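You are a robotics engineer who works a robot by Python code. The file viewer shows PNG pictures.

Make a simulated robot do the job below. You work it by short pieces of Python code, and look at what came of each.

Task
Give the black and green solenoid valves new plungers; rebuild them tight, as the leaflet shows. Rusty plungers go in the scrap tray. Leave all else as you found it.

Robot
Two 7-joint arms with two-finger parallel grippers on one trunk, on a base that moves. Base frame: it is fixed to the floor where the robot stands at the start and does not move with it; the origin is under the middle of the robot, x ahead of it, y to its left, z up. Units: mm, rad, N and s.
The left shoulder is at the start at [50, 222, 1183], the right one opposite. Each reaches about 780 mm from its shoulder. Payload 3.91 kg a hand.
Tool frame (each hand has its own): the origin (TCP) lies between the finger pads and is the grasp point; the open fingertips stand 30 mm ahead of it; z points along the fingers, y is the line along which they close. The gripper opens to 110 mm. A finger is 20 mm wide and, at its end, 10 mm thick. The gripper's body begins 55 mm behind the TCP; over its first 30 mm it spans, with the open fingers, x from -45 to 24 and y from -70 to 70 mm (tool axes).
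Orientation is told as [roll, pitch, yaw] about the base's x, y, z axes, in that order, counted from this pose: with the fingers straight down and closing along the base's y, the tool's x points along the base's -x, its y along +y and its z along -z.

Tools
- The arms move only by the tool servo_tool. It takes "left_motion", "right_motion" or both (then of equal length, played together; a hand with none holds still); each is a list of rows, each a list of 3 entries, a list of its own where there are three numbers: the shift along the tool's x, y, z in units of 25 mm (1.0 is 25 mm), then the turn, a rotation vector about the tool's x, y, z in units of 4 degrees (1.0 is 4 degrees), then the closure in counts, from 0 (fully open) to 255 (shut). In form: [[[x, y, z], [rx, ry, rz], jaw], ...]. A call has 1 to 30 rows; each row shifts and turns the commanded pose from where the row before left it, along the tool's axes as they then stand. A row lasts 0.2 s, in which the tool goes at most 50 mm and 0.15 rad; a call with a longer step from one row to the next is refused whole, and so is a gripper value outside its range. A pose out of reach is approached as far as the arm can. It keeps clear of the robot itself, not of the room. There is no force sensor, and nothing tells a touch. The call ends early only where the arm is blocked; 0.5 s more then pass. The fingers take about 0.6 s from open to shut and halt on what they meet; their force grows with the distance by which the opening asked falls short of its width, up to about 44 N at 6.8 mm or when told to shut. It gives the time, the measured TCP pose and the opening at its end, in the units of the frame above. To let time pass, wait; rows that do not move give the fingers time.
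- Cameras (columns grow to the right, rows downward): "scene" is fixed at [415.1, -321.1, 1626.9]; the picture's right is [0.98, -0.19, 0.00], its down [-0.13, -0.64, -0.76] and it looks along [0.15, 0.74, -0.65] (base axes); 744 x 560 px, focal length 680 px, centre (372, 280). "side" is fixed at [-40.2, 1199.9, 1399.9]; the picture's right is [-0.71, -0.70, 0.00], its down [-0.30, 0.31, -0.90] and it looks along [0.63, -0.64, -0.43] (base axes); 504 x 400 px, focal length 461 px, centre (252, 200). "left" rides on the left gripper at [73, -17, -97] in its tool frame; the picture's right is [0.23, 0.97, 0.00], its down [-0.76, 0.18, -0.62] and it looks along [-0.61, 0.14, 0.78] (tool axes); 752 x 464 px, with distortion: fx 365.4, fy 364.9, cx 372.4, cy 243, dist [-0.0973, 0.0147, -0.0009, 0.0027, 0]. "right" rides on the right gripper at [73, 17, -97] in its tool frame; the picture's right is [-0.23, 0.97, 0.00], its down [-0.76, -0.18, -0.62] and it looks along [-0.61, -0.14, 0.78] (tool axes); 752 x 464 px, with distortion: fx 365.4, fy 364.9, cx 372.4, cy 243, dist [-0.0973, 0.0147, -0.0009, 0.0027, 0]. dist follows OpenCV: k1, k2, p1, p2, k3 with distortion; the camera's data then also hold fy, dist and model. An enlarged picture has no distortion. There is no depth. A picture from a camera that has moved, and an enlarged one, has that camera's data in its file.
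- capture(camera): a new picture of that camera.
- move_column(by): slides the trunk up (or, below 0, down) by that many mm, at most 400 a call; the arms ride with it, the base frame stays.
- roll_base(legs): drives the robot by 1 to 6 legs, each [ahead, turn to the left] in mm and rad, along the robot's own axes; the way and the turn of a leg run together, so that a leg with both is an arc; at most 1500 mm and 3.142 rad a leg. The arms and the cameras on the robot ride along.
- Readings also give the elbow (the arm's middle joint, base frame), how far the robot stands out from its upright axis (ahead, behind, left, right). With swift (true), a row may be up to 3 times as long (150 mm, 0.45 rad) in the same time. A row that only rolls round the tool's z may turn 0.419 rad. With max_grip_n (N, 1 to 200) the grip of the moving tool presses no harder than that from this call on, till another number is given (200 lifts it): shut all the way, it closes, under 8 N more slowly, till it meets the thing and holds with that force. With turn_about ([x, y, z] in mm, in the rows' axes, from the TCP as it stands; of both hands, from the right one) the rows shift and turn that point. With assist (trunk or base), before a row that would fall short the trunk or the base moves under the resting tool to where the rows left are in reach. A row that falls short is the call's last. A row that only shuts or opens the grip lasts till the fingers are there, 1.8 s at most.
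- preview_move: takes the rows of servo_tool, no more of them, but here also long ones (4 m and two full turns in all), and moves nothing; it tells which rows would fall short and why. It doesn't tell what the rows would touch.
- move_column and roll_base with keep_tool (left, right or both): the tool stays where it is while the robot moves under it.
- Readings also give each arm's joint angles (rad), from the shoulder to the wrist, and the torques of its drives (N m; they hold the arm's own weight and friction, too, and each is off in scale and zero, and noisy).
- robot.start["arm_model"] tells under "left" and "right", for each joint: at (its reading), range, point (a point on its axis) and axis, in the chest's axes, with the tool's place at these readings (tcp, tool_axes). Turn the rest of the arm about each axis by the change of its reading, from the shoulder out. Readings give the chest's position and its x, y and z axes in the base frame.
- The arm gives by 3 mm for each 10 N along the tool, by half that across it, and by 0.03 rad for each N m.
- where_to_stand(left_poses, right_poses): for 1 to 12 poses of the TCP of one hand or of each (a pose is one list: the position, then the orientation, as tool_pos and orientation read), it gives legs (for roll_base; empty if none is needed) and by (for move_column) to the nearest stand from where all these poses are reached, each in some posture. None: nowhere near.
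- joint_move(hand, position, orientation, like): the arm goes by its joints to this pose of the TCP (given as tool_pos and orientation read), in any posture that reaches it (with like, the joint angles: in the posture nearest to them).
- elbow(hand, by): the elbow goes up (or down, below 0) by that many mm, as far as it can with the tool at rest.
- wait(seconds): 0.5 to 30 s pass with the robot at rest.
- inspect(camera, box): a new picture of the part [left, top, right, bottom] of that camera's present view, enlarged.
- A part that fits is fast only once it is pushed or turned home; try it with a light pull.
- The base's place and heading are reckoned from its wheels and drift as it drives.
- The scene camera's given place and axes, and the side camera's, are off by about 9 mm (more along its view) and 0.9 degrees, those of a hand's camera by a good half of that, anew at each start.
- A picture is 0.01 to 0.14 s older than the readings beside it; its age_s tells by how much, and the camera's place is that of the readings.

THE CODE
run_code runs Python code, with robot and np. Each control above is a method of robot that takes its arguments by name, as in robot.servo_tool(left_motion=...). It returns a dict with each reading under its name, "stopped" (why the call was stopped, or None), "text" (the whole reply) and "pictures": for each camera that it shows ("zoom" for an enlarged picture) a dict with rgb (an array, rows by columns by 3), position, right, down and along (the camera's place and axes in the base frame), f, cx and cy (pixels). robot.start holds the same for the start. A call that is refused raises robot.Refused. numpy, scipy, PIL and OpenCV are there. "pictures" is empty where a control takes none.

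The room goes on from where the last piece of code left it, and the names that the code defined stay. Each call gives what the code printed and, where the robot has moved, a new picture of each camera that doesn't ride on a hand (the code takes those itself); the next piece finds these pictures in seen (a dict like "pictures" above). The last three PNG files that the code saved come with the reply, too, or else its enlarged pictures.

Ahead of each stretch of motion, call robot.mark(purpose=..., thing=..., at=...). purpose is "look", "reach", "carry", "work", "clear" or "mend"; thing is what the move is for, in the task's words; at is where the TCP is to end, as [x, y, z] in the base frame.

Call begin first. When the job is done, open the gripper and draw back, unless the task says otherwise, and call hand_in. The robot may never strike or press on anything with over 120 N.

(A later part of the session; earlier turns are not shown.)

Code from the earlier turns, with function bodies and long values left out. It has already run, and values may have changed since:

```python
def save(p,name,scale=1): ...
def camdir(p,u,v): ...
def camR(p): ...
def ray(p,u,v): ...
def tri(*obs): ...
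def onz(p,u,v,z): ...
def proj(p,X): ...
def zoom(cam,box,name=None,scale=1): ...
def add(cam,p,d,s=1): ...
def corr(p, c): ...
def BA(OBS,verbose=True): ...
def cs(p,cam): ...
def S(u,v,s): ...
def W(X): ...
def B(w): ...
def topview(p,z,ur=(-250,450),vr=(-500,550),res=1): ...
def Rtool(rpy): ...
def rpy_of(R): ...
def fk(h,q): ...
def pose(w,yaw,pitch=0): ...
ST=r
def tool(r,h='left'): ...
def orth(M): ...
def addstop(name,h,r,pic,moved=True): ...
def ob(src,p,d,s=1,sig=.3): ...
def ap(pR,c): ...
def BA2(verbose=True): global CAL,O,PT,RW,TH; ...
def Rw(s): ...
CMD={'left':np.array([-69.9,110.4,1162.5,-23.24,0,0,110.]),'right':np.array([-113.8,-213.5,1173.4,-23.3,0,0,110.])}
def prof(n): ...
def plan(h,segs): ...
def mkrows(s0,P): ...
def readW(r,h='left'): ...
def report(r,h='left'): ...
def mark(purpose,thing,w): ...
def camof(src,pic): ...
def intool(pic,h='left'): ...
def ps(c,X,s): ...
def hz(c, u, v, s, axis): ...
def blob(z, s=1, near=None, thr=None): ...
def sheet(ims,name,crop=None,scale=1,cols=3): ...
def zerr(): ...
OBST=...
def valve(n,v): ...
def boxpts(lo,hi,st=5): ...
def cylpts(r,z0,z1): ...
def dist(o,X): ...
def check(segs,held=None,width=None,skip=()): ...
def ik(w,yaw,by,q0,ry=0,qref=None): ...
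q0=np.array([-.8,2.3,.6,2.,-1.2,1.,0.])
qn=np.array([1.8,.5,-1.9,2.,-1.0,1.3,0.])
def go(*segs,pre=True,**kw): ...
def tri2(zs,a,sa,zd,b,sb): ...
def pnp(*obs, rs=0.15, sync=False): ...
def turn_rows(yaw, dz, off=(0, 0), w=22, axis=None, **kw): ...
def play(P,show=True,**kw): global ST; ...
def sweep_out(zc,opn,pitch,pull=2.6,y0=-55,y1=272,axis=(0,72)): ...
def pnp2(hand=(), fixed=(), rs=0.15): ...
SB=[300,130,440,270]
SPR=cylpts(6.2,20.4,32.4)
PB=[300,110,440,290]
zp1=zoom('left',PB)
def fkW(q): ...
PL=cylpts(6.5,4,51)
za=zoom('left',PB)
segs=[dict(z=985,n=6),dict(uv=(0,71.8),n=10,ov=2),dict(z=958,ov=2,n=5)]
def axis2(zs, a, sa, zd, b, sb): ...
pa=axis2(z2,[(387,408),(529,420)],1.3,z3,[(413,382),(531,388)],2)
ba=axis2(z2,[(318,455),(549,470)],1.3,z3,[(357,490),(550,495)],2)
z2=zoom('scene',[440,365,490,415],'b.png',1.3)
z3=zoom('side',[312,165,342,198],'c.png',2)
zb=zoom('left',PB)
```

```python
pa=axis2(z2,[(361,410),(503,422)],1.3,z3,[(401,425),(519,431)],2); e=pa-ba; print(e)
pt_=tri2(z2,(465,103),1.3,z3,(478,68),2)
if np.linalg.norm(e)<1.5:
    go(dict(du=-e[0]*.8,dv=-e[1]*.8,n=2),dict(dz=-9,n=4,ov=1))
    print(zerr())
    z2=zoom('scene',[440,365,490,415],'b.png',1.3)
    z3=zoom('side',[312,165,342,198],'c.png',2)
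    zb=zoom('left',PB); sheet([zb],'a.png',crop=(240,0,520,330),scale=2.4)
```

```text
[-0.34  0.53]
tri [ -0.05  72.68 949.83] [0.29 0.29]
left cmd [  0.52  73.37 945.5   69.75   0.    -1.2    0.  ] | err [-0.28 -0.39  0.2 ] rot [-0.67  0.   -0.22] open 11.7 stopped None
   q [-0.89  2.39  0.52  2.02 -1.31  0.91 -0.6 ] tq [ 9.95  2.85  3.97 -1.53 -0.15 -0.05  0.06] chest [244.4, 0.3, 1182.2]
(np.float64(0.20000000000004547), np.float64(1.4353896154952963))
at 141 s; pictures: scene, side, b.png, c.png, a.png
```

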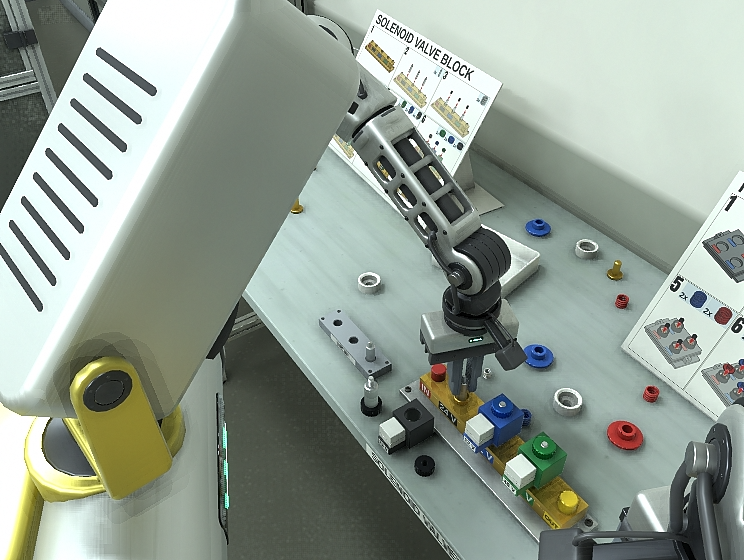

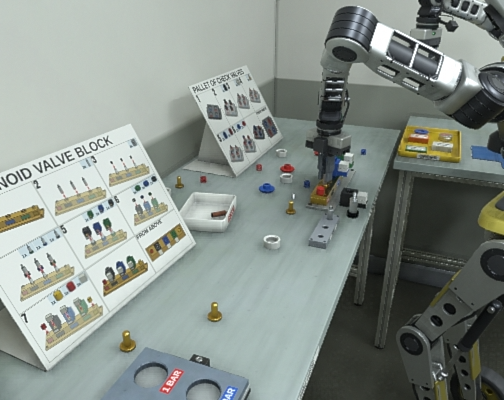

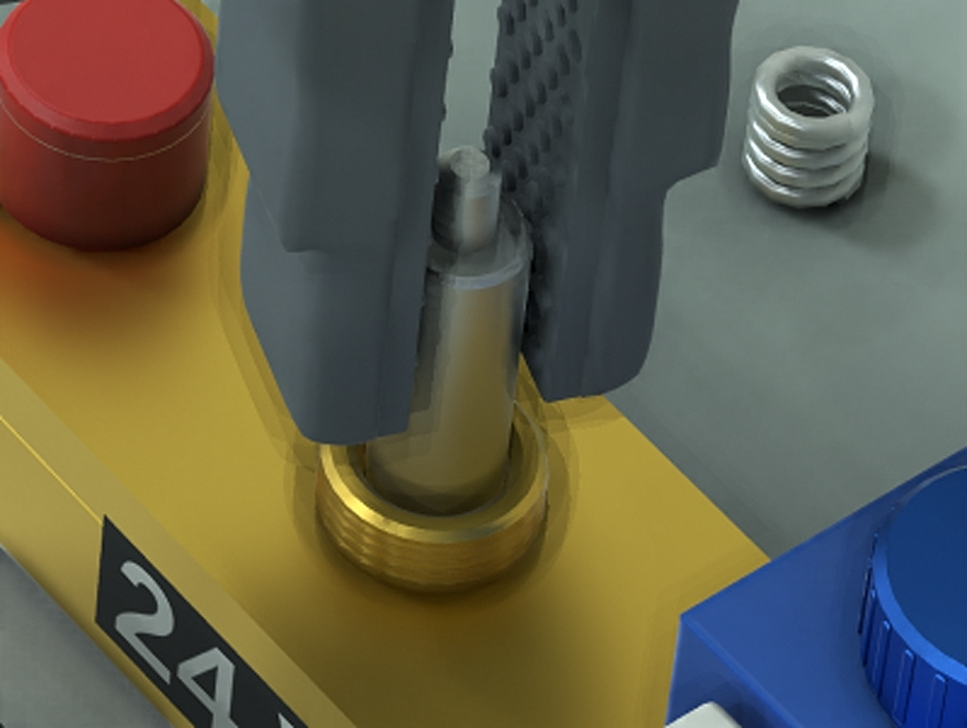

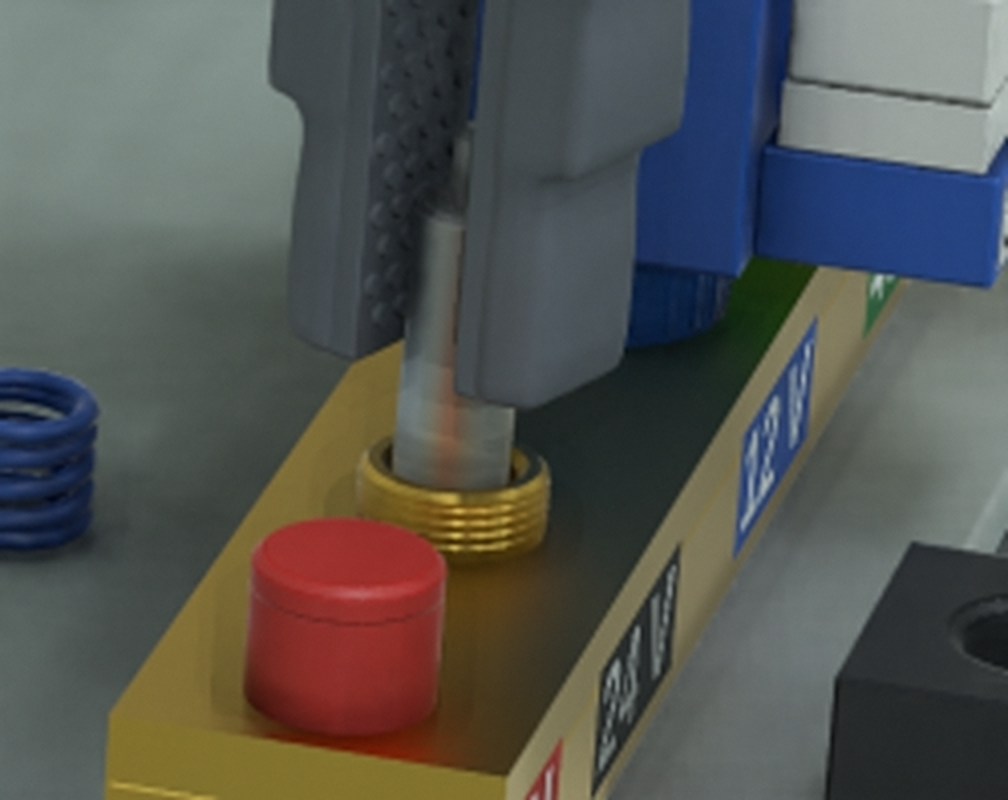

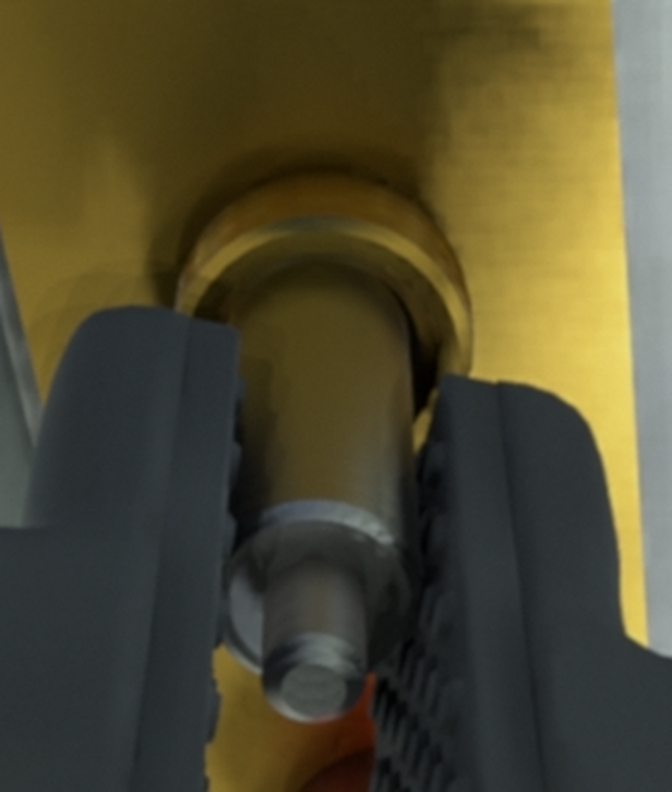

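```python
go(dict(dz=-9.2,du=-.4,n=4)); print(zerr())
zq=zoom('scene',[440,365,490,415])
mark('clear','new plunger',(0,72,975))
go(dict(op=24,n=1),show=False)
OBST['kplunger']=('c',(0,72),6.5,933)
mark('reach','spring of the black solenoid valve',(78.8,104,894))
segs=[dict(z=975,n=5),dict(uv=(78.3,104.3),ry=0,n=6,ov=1),dict(z=893.6,ov=3,n=7)]
if check(segs)>2:
    go(*segs)
    z1=zoom('left',SB); sheet([z1],'a.png',crop=(200,0,560,330),scale=2)
    z2=zoom('scene',[440,365,490,415],'b.png',1.3)
    z3=zoom('side',[312,165,342,198],'c.png',2)
```

```text
left cmd [  0.12  73.37 936.3   69.75   0.    -1.2    0.  ] | err [-0.46  0.29 -0.8 ] rot [-0.67  0.   -0.11] open 11.7 stopped None
   q [-0.92  2.4   0.51  2.01 -1.33  0.89 -0.59] tq [10.04  2.95  3.92 -1.15 -0.18 -0.14  0.08] chest [244.4, 0.3, 1182.2]
(np.float64(-0.7999999999999545), np.float64(1.413765044206798))
rows 14 max step 25.5 0.0 near: {('fing', 'kboss'): 5.3, ('fing', 'kplunger'): 5.1, ('fing', 'pspring'): 5.6}
left cmd [ 78.3  104.3  893.6   69.75   0.     0.    24.  ] | err [ 0.26 -0.16 -2.  ] rot [-0.32  0.12 -0.22] open 24.5 stopped None
   q [-1.11  2.38  0.53  1.67 -1.22  0.86 -0.92] tq [11.49  2.49  4.4  -1.94  0.08  0.07 -0.02] chest [244.3, 0.3, 1182.2]
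at 145 s; pictures: scene, side, a.png, b.png, c.png
```

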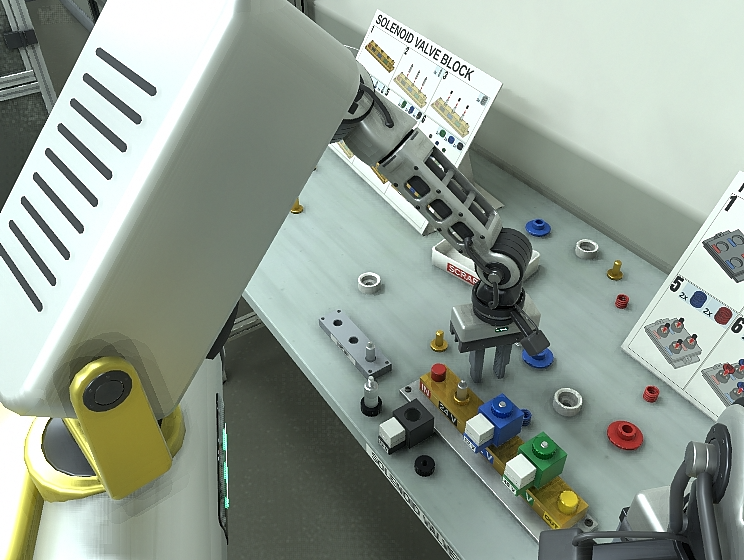

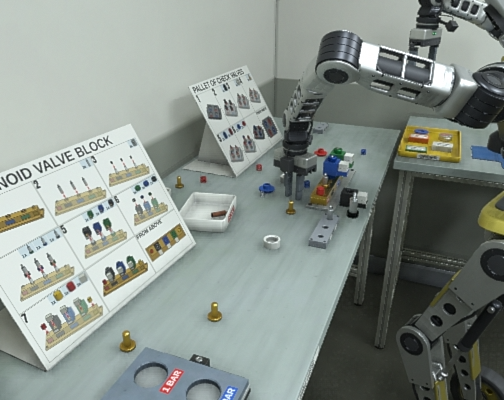

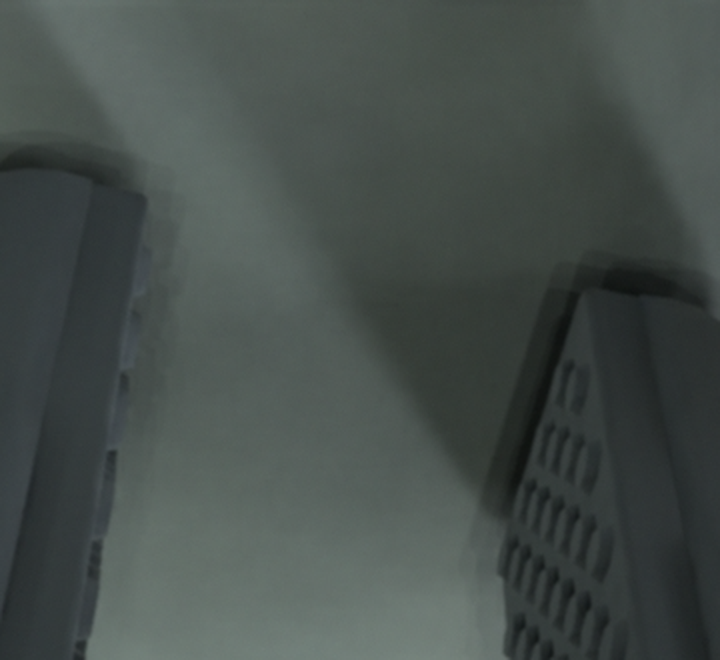

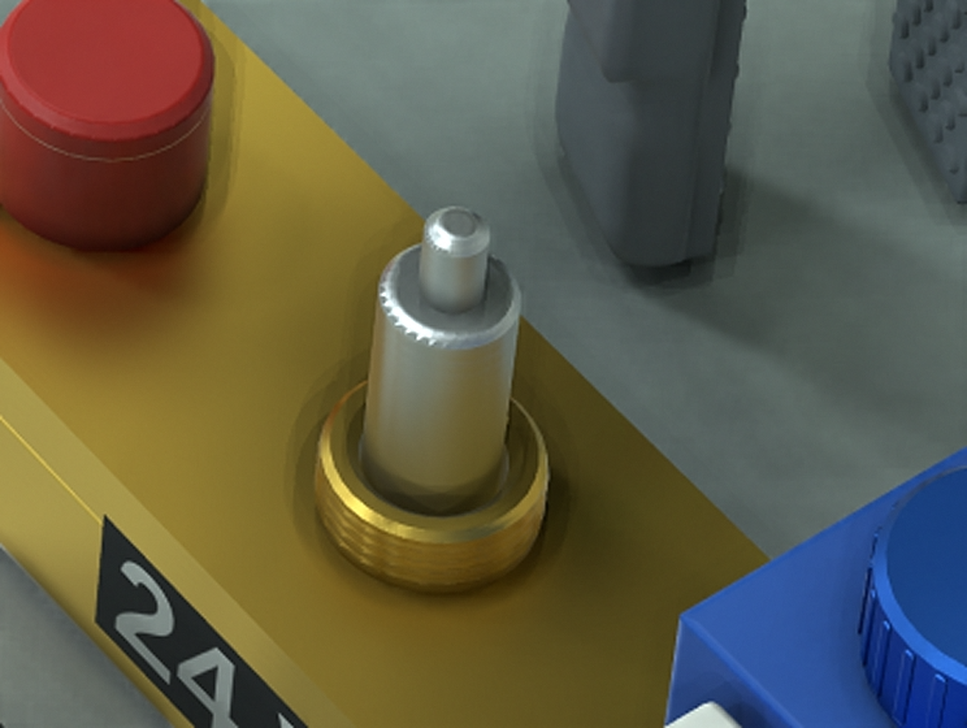

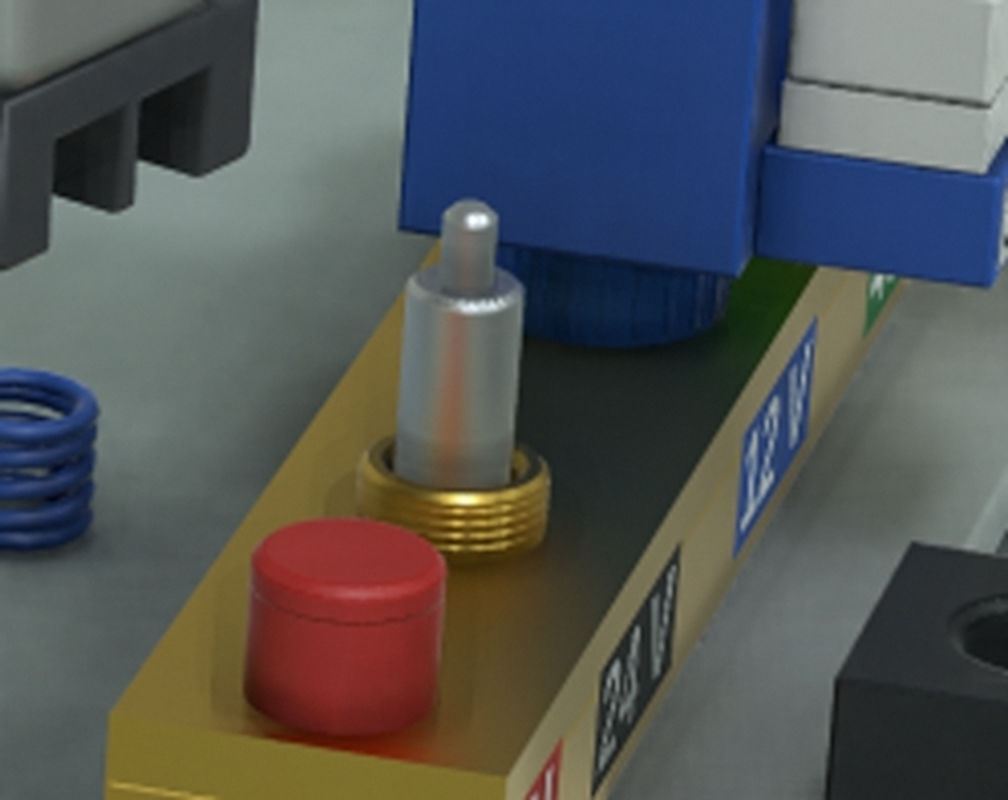

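```python
pl=robot.capture(camera='left')['pictures']['left']; save(pl,'a.png',1.5)
z2=zoom('scene',[430,290,640,450],'b.png',1.5)
z3=zoom('side',[240,140,360,235],'c.png',2.2)
save(zq,'q.png')
```

```text
at 145 s; pictures: b.png, c.png, q.png
```

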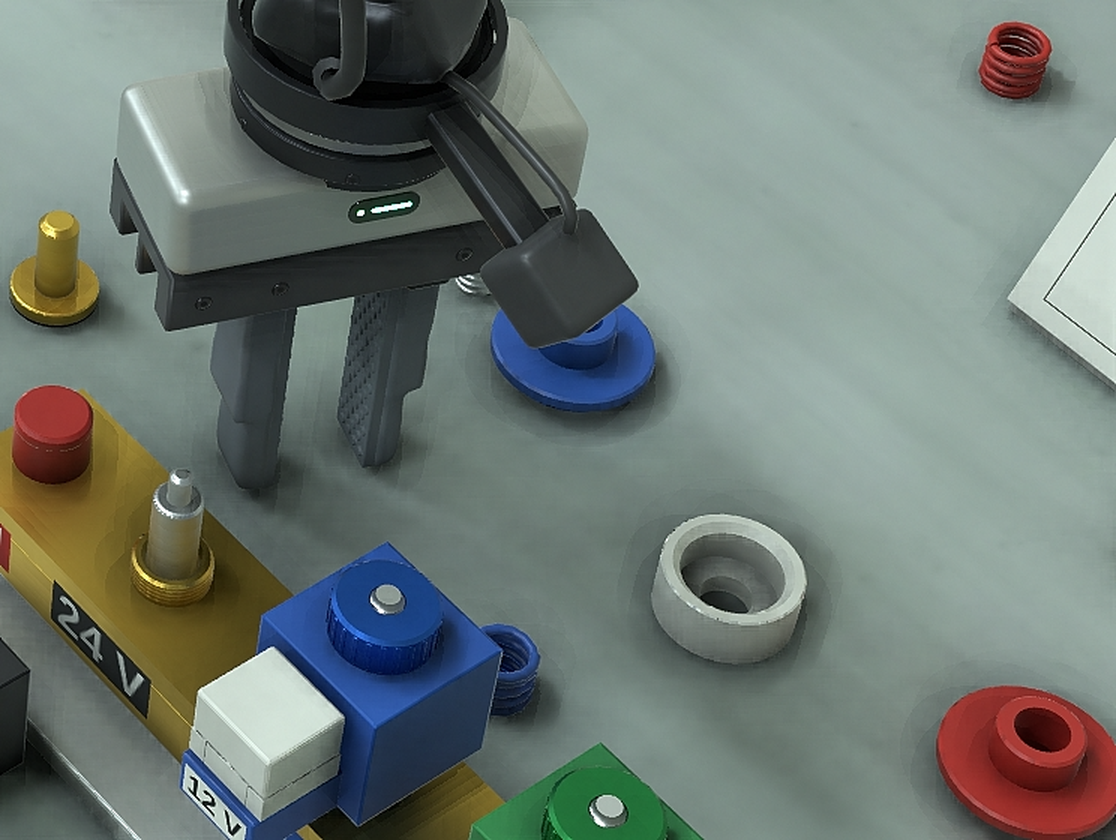

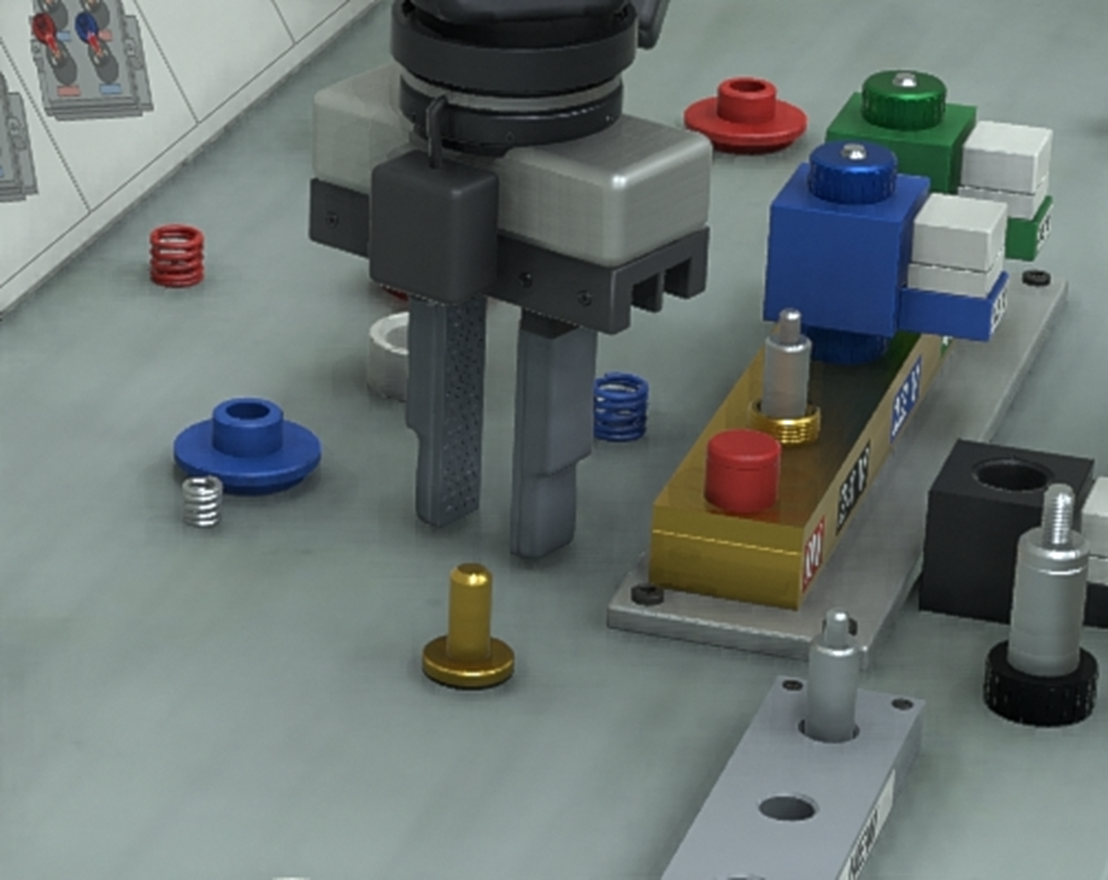

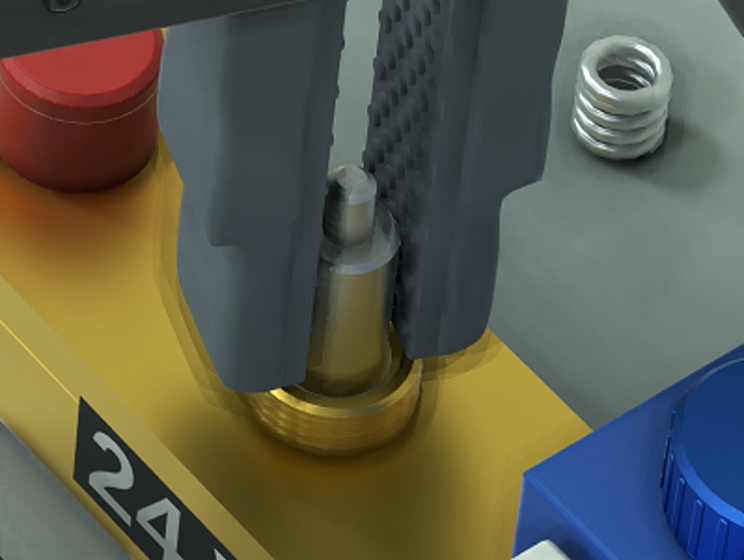

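```python
print(onz(camof('side',z3),*S(203,484,2.2),873))
print('disc top',tri2(z2,(583,318),1.5,z3,(248,410),2.2))
zd=zoom('side',[255,175,280,205],'b.png',1.6)
zs=zoom('scene',[500,325,560,375],'c.png',1.2)
save(pl,'a.png',1.5)
s0c=robot.start['pictures']['side']['rgb'][178:198,255:280].astype(float); now=robot.capture(camera='side')['pictures']['side']['rgb'][178:198,255:280].astype(float)
for im in (s0c,now):
    m=(im[...,2]-im[...,0])>50; print(np.argwhere(m).mean(0),m.sum())
```

```text
[163.2  125.08 873.  ]
tri [163.48  85.76 881.47] [0.07 0.07]
disc top [163.48  85.76 881.47]
[ 9.59 11.41] 107
[ 9.59 11.17] 92
at 145 s; pictures: b.png, c.png, a.png
```

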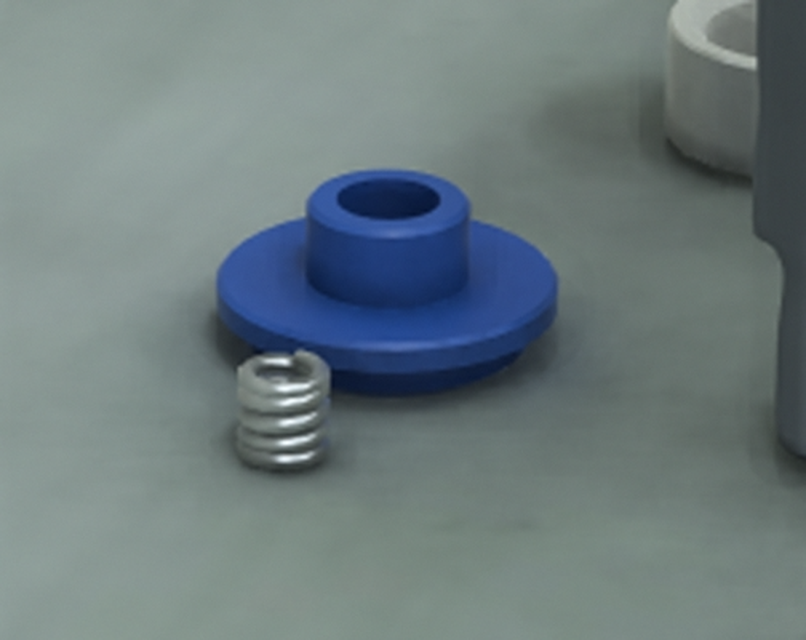

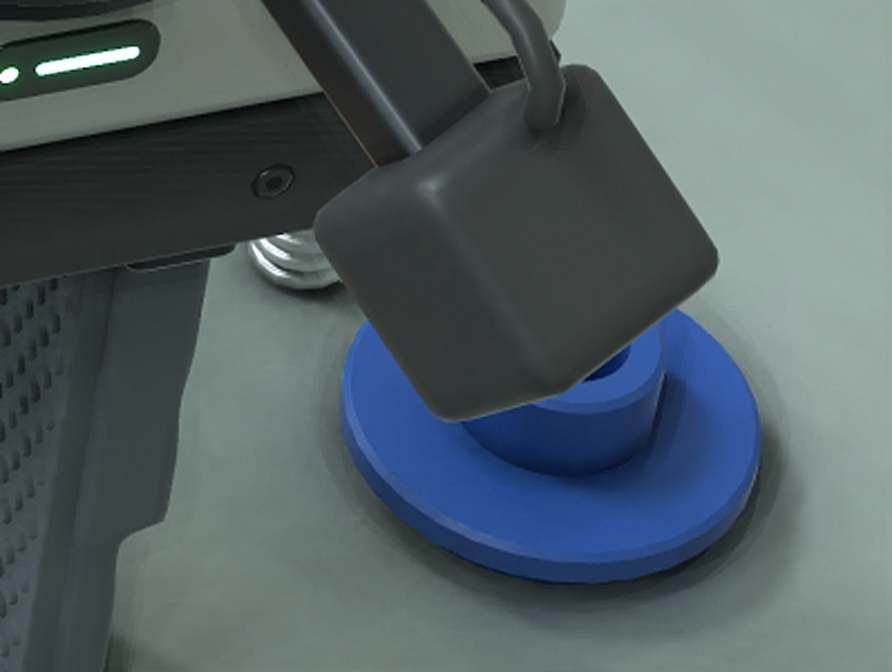

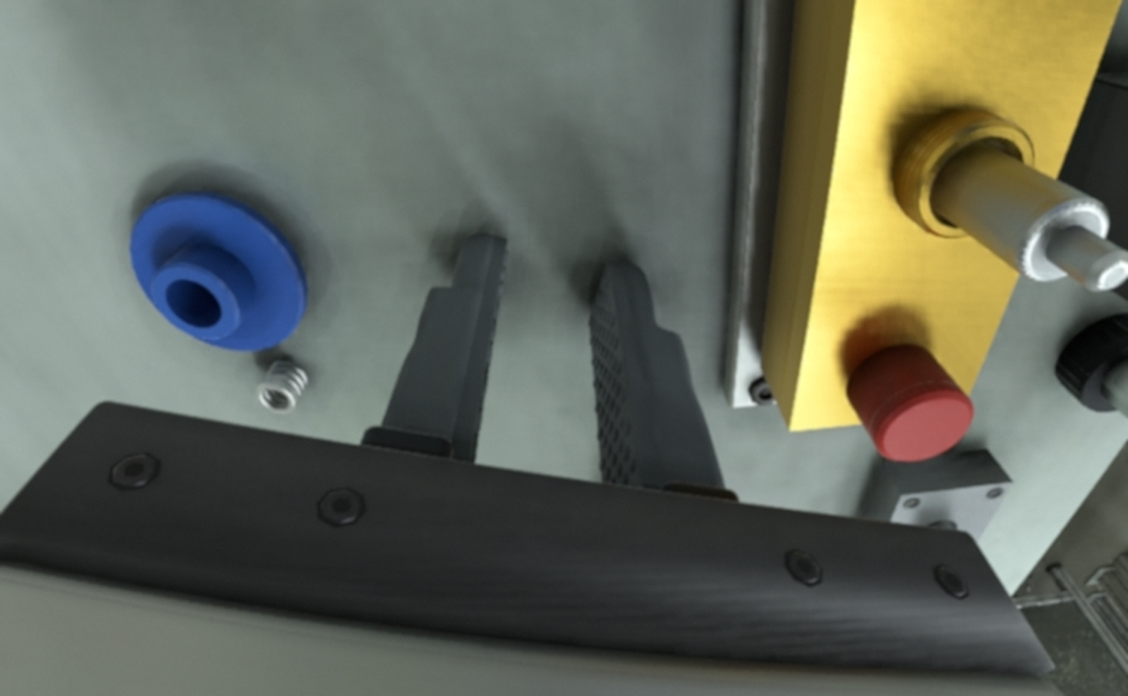

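```python
OBST['pspring']=('c',(163.2,125),6.2,873); OBST['bdisc']=('c',(163.5,85.8),23.5,882)
segs=[dict(z=925,n=4),dict(uv=(163.2,126),yaw=90,op=34,n=7,ov=1),dict(z=893.6,n=5)]
P=plan('left',segs); print(robot.preview_move(left_motion=mkrows(CMD['left'],P))['text'])
for by in (0,-50,-100,-150): print(by,ik((163,126,893),90,by,q0))
qc=np.array(ST['left_joint angles'])
for z in (1060,1120):
  qa,_,_=ik((78,104,z),70,0,qc); qt,e,m=ik((150,125,z),90,0,qn); print(qa,qt)
  for f in np.linspace(0,1,9):
        p,R,el=fkW(qa+(qt-qa)*f); print('  ',p,'tilt %.0f'%np.degrees(np.arccos(min(1,-R[2,2]))),'elbow',el)
```

```text
left hand would fall short: row 14 (row 14: joint 1, 2 at its end (1 is at the shoulder); short by 9.0 mm and 0.0 rad; another posture of the arm reaches the last pose; with assist the robot looks for a place from which the rows are in reach)
0 (array([-1.15,  2.57,  0.32,  1.29, -0.73,  0.81, -1.03]), np.float64(7.358661704402082), np.float64(2.220446049250313e-16))
-50 (array([-1.12,  2.46,  0.52,  1.28, -0.93,  1.03, -0.94]), np.float64(0.0015502246702244428), np.float64(0.034738529322076106))
-100 (array([-1.03,  2.42,  0.58,  1.29, -0.97,  1.16, -0.93]), np.float64(0.0010410240250591728), np.float64(0.12336272711375451))
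-150 (array([-0.96,  2.4 ,  0.66,  1.28, -1.  ,  1.3 , -0.92]), np.float64(0.000790098780696529), np.float64(0.1687141774125216))
[-0.77  2.28  0.67  1.7  -1.1   1.3  -0.97] [ 1.92  0.92 -1.89  1.34 -1.36  1.58 -0.78]
   [  78.  104. 1060.] tilt 0 elbow [ -98.58  321.65 1318.94]
   [ 102.04  217.29 1090.8 ] tilt 4 elbow [-148.6   380.48 1320.23]
   [  95.28  299.51 1083.15] tilt 7 elbow [-187.73  425.23 1289.7 ]
   [  83.63  331.57 1044.78] tilt 12 elbow [-204.2   449.39 1240.45]
   [  82.26  312.47 1000.48] tilt 19 elbow [-193.9   450.52 1190.55]
   [ 92.   258.68 973.57] tilt 23 elbow [-161.53  430.86 1157.84]
   [107.54 195.43 974.49] tilt 22 elbow [-119.07  396.54 1154.76]
   [ 126.61  145.95 1003.27] tilt 14 elbow [ -82.13  355.78 1185.24]
   [ 150.  125. 1060.] tilt 0 elbow [ -65.61  316.78 1244.04]
[-0.7   2.28  0.76  1.64 -1.05  1.47 -0.99] [ 2.09  0.87 -1.99  1.27 -1.26  1.66 -0.82]
   [  78.  104. 1120.] tilt 0 elbow [-107.49  324.18 1330.44]
   [  96.76  221.82 1145.88] tilt 5 elbow [-159.11  385.29 1326.21]
   [  88.44  305.38 1129.35] tilt 10 elbow [-196.37  430.12 1289.26]
   [  79.8   333.9  1082.79] tilt 17 elbow [-207.49  451.84 1235.58]
   [  83.65  308.01 1035.42] tilt 25 elbow [-190.03  448.68 1185.92]
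   [  97.19  248.01 1011.34] tilt 28 elbow [-151.7   424.24 1159.26]
   [ 113.37  182.67 1018.45] tilt 26 elbow [-107.72  386.34 1167.03]
   [ 130.66  136.8  1054.54] tilt 16 elbow [ -75.9   344.52 1210.02]
   [ 150.  125. 1120.] tilt 0 elbow [ -71.47  307.43 1278.81]
at 145 s; pictures: scene, side
```

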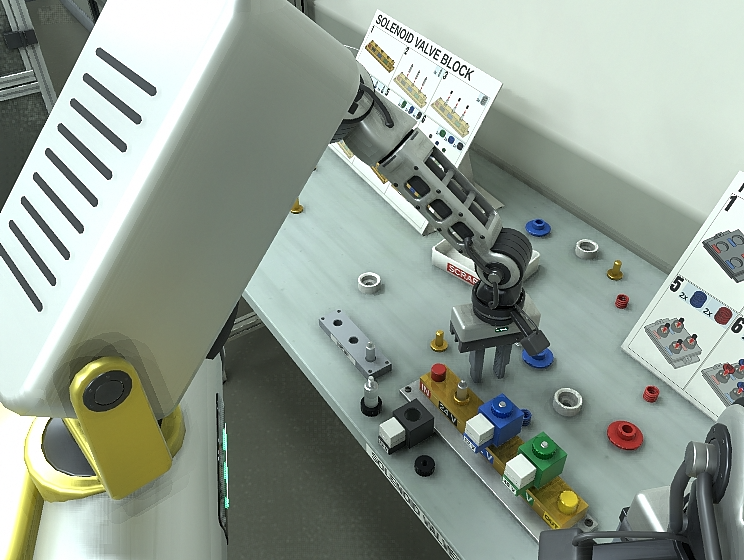

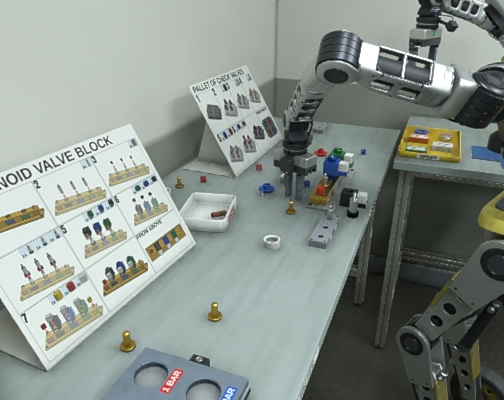

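```python
mark('mend','spring of the black solenoid valve',(163.2,126,894))
segs=[dict(z=935,n=5),dict(uv=(163.2,126),yaw=90,op=34,n=8,ov=2)]
if check(segs)>3:
    go(*segs)
    ST=robot.move_column(by=-110,keep_tool='left'); print(ST['text']); report(ST)
    z1=zoom('left',[270,40,470,250],'a.png',1.4)
    z2=zoom('scene',[490,300,570,380],'b.png',1.3)
    z3=zoom('side',[245,160,290,210],'c.png',1.8)
```

```text
rows 11 max step 17.5 4.0 near: {}
left cmd [163.2 126.  935.   90.    0.    0.   34. ] | err [ 1.19 -0.11 -2.6 ] rot [-0.46 -0.23 -0.18] open 33.8 stopped None
   q [-1.15  2.44  0.56  1.27 -0.97  1.03 -0.94] tq [12.92  3.12  3.98 -2.86 -0.06 -0.04  0.05] chest [244.4, 0.4, 1181.7]
time: 150.3
left_tool_pos: [767.3, 360.8, 932.9]
left_orientation: [-0.002, 0.007, 1.972]
left_opening: 33.8
left_joint angles: [-0.929, 2.426, 0.585, 1.278, -0.935, 1.26, -0.946]
left_joint torques: [12.33, 4.48, 4.26, -3.41, -0.05, -0.08, 0.05]
left_elbow: [488.9, 409.8, 1201.5]
right_tool_pos: [620.9, -188.1, 1064.3]
right_orientation: [0.001, 0.001, -0.003]
right_opening: 110.1
right_joint angles: [2.039, 0.829, -1.522, 1.89, -1.136, 1.834, -2.014]
right_joint torques: [9.59, -1.17, 6.05, -1.41, -0.08, -0.08, 0.07]
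right_elbow: [484.6, -430.1, 1170.0]
trunk travel left (down, up): [-315.0, 167.0]
robot x, y, heading: [243.9, 0.8, -0.001]
stands out: [590.0, 293.0, 480.0, 490.0]
chest position: [244.6, -0.3, 1073.2]
chest axes: [[1.0, -0.0023, 0.0001], [0.0023, 1.0, 0.0], [-0.0001, 0.0, 1.0]]
left cmd [163.2 126.  935.   90.    0.    0.   34. ] | err [ 0.97 -0.12 -2.1 ] rot [-0.4  -0.11 -0.13] open 33.8 stopped None
   q [-0.93  2.43  0.58  1.28 -0.94  1.26 -0.95] tq [12.33  4.48  4.26 -3.41 -0.05 -0.08  0.05] chest [244.6, -0.3, 1073.2]
at 150 s; pictures: scene, side, a.png, b.png, c.png
```

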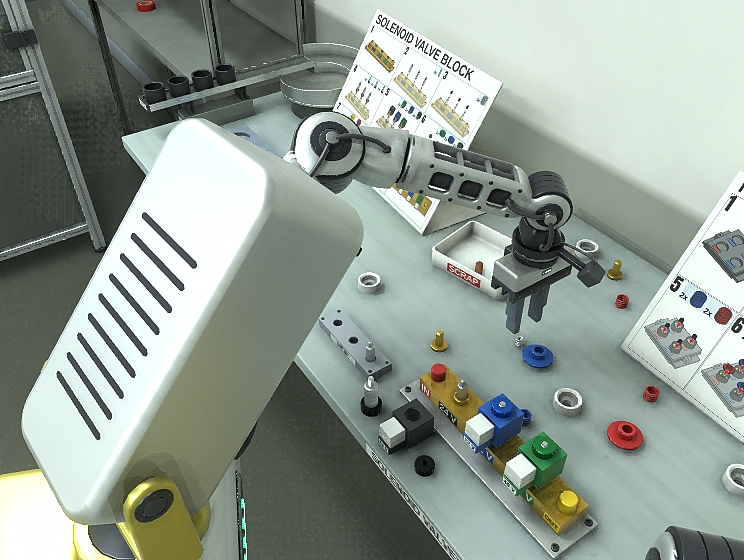

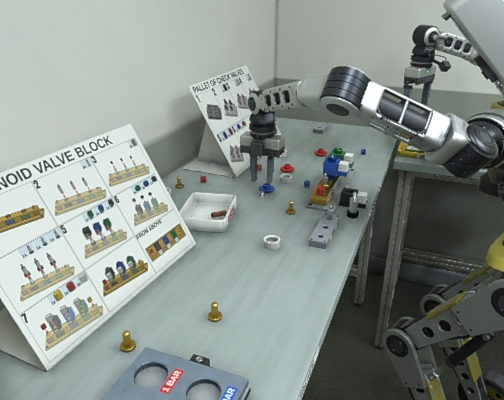

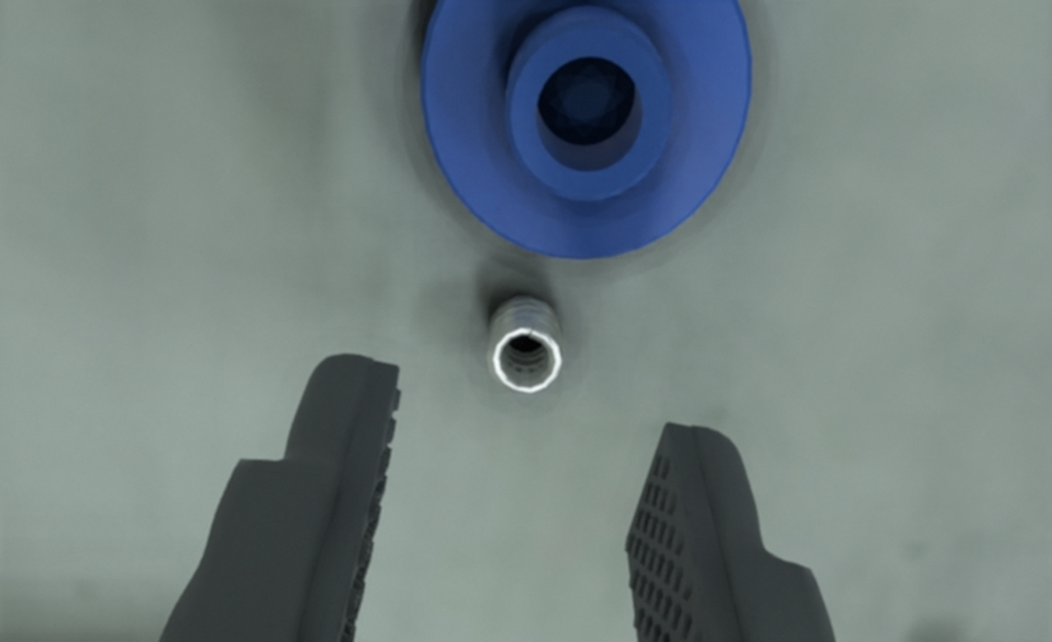

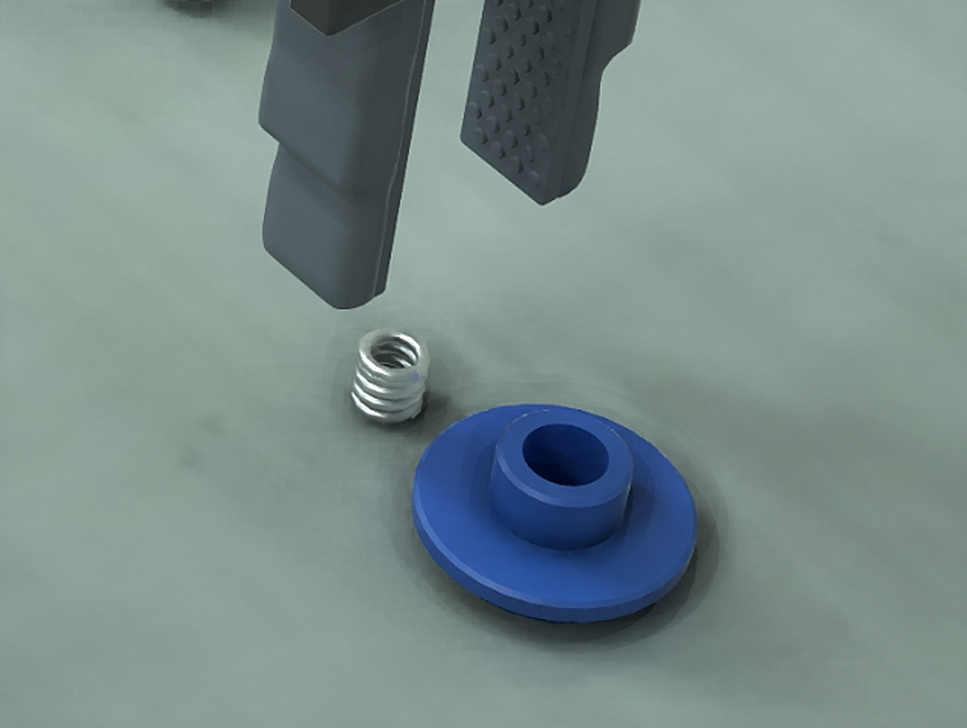

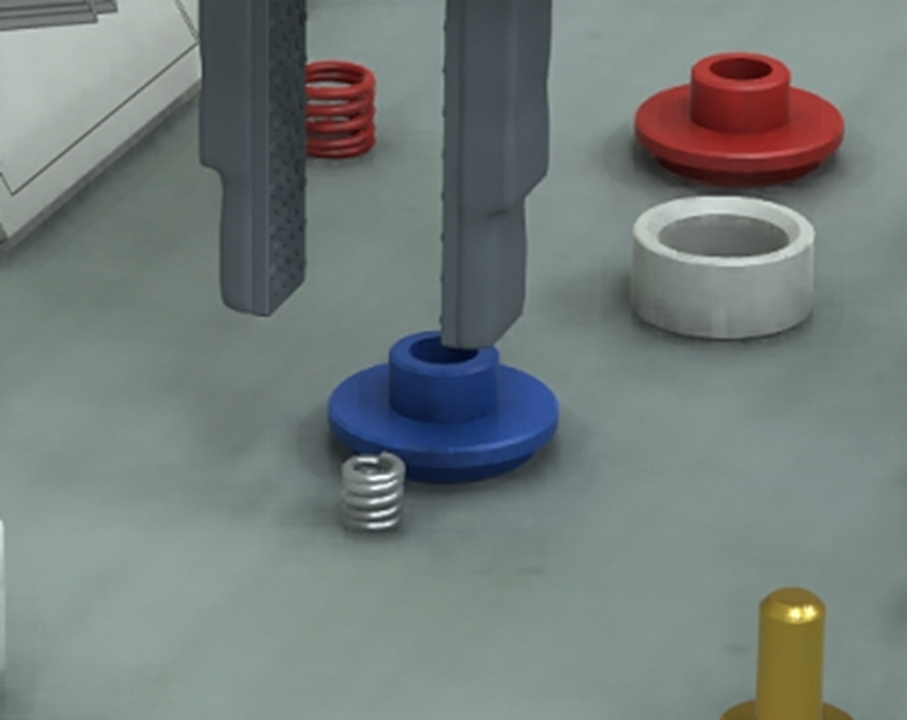

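```python
SP=tri2(z2,(394,353),1.3,z3,(374,465),1.8); DT=tri2(z2,(566,455),1.3,z3,(444,351),1.8)
T=pnp2([(z1,1.4,{tuple(SP):(527,361),tuple(DT):(589,114)})],[('scene',z2,1.3,{(1,-1):(542,206),(-1,-1):(460,139),(1,1):(385,292)}),('side',z3,1.8,{(-1,-1):(269,317),(1,-1):(304,279),(-1,1):(441,345)})])
print(onz(intool(z1),*S(527,361,1.4),T[2]-SP[2]))
```

```text
tri [163.02 125.5  873.1 ] [0.13 0.13]
tri [163.08  86.95 881.65] [0.23 0.23]
true [163.59 125.75 935.1   89.87  -0.12   0.44] off [ 0.39 -0.25  0.1  -0.13 -0.12  0.44] res [0.29 0.23 0.19 0.18 0.2  0.52 0.1  0.24]
[-0.53  0.81 62.  ]
at 150 s; pictures: none, as the robot has not moved
```

```python
CMD['left'][:6]=[163.7,125.8,935.0,89.87,-.1,.38]
go(dict(uv=(163,125.7),rx=0,ry=0,n=3),dict(z=893.8,n=7,ov=3),dict(op=26,n=4,ov=4))
z1=zoom('left',SB); sheet([z1],'a.png',crop=(200,0,560,330),scale=2)
z2=zoom('scene',[490,300,570,380],'b.png',1.3)
```

```text
left cmd [163.   125.7  893.8   89.87   0.     0.    26.  ] | err [ 0.41  0.17 -2.  ] rot [-0.06  0.23 -0.06] open 26.5 stopped None
   q [-1.    2.43  0.57  1.29 -0.95  1.17 -0.94] tq [12.71  3.16  4.1  -2.98 -0.06 -0.05  0.05] chest [244.6, -0.3, 1073.2]
at 152 s; pictures: scene, side, a.png, b.png
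```

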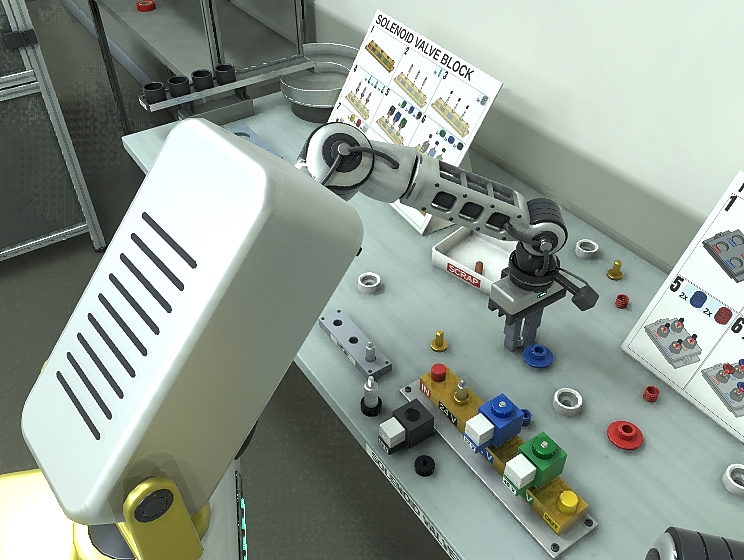

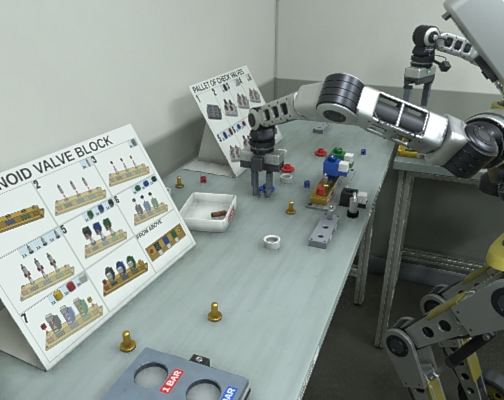

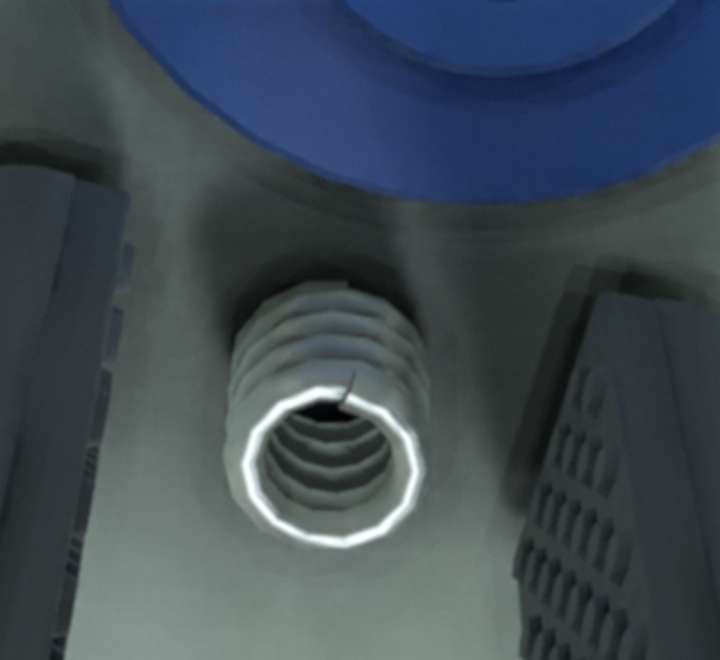

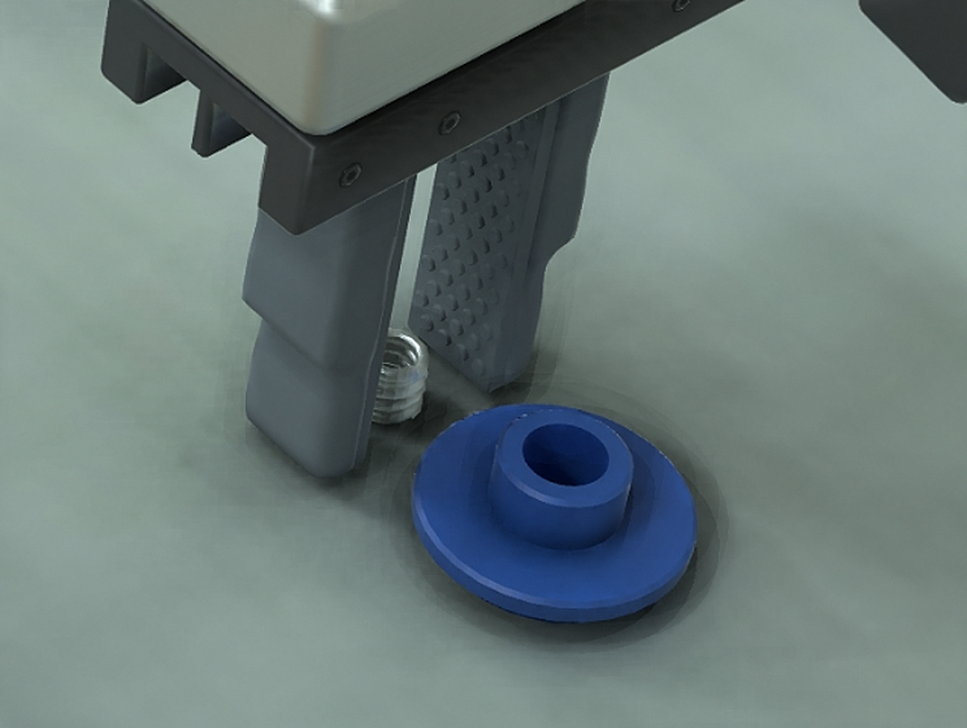

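```python
go(dict(du=.4,op=17,n=2),dict(op=0,n=1),max_grip_n=12)
za=zoom('left',SB)
mark('carry','spring of the black solenoid valve',(0,72,957))
OBST.pop('pspring')
segs=[dict(z=992,n=7),dict(uv=(0,72),yaw=70,n=9,ov=3),dict(z=972,ov=1,n=4)]
if check(segs,held=SPR,width=12)>3:
    go(*segs)
    zb=zoom('left',SB); sheet([za,zb],'a.png',crop=(220,0,520,330),scale=1.8)
    z2=zoom('scene',[440,355,490,405],'b.png',1.3)
    z3=zoom('side',[312,158,342,191],'c.png',2)
```

```text
left cmd [163.4  125.7  893.8   89.87   0.     0.     0.  ] | err [-0.04  0.31 -2.1 ] rot [-0.06  0.23 -0.06] open 11.3 stopped None
   q [-1.    2.43  0.57  1.29 -0.95  1.17 -0.94] tq [13.09  3.6   4.15 -3.14 -0.02  0.02  0.04] chest [244.6, -0.3, 1073.2]
rows 16 max step 28.7 3.3 near: {('fing', 'bdisc'): 7.0, ('held', 'bdisc'): 10.2, ('fing', 'kplunger'): 9.0, ('held', 'kplunger'): 6.6}
left cmd [  0.  72. 972.  70.   0.   0.   0.] | err [ 0.02  0.21 -1.3 ] rot [-0.03  0.25 -0.07] open 11.2 stopped None
   q [-0.58  2.36  0.6   1.98 -1.01  1.23 -0.76] tq [ 9.01  3.52  4.41 -2.81 -0.07 -0.01  0.03] chest [244.3, 0.1, 1074.3]
at 158 s; pictures: scene, side, a.png, b.png, c.png
```

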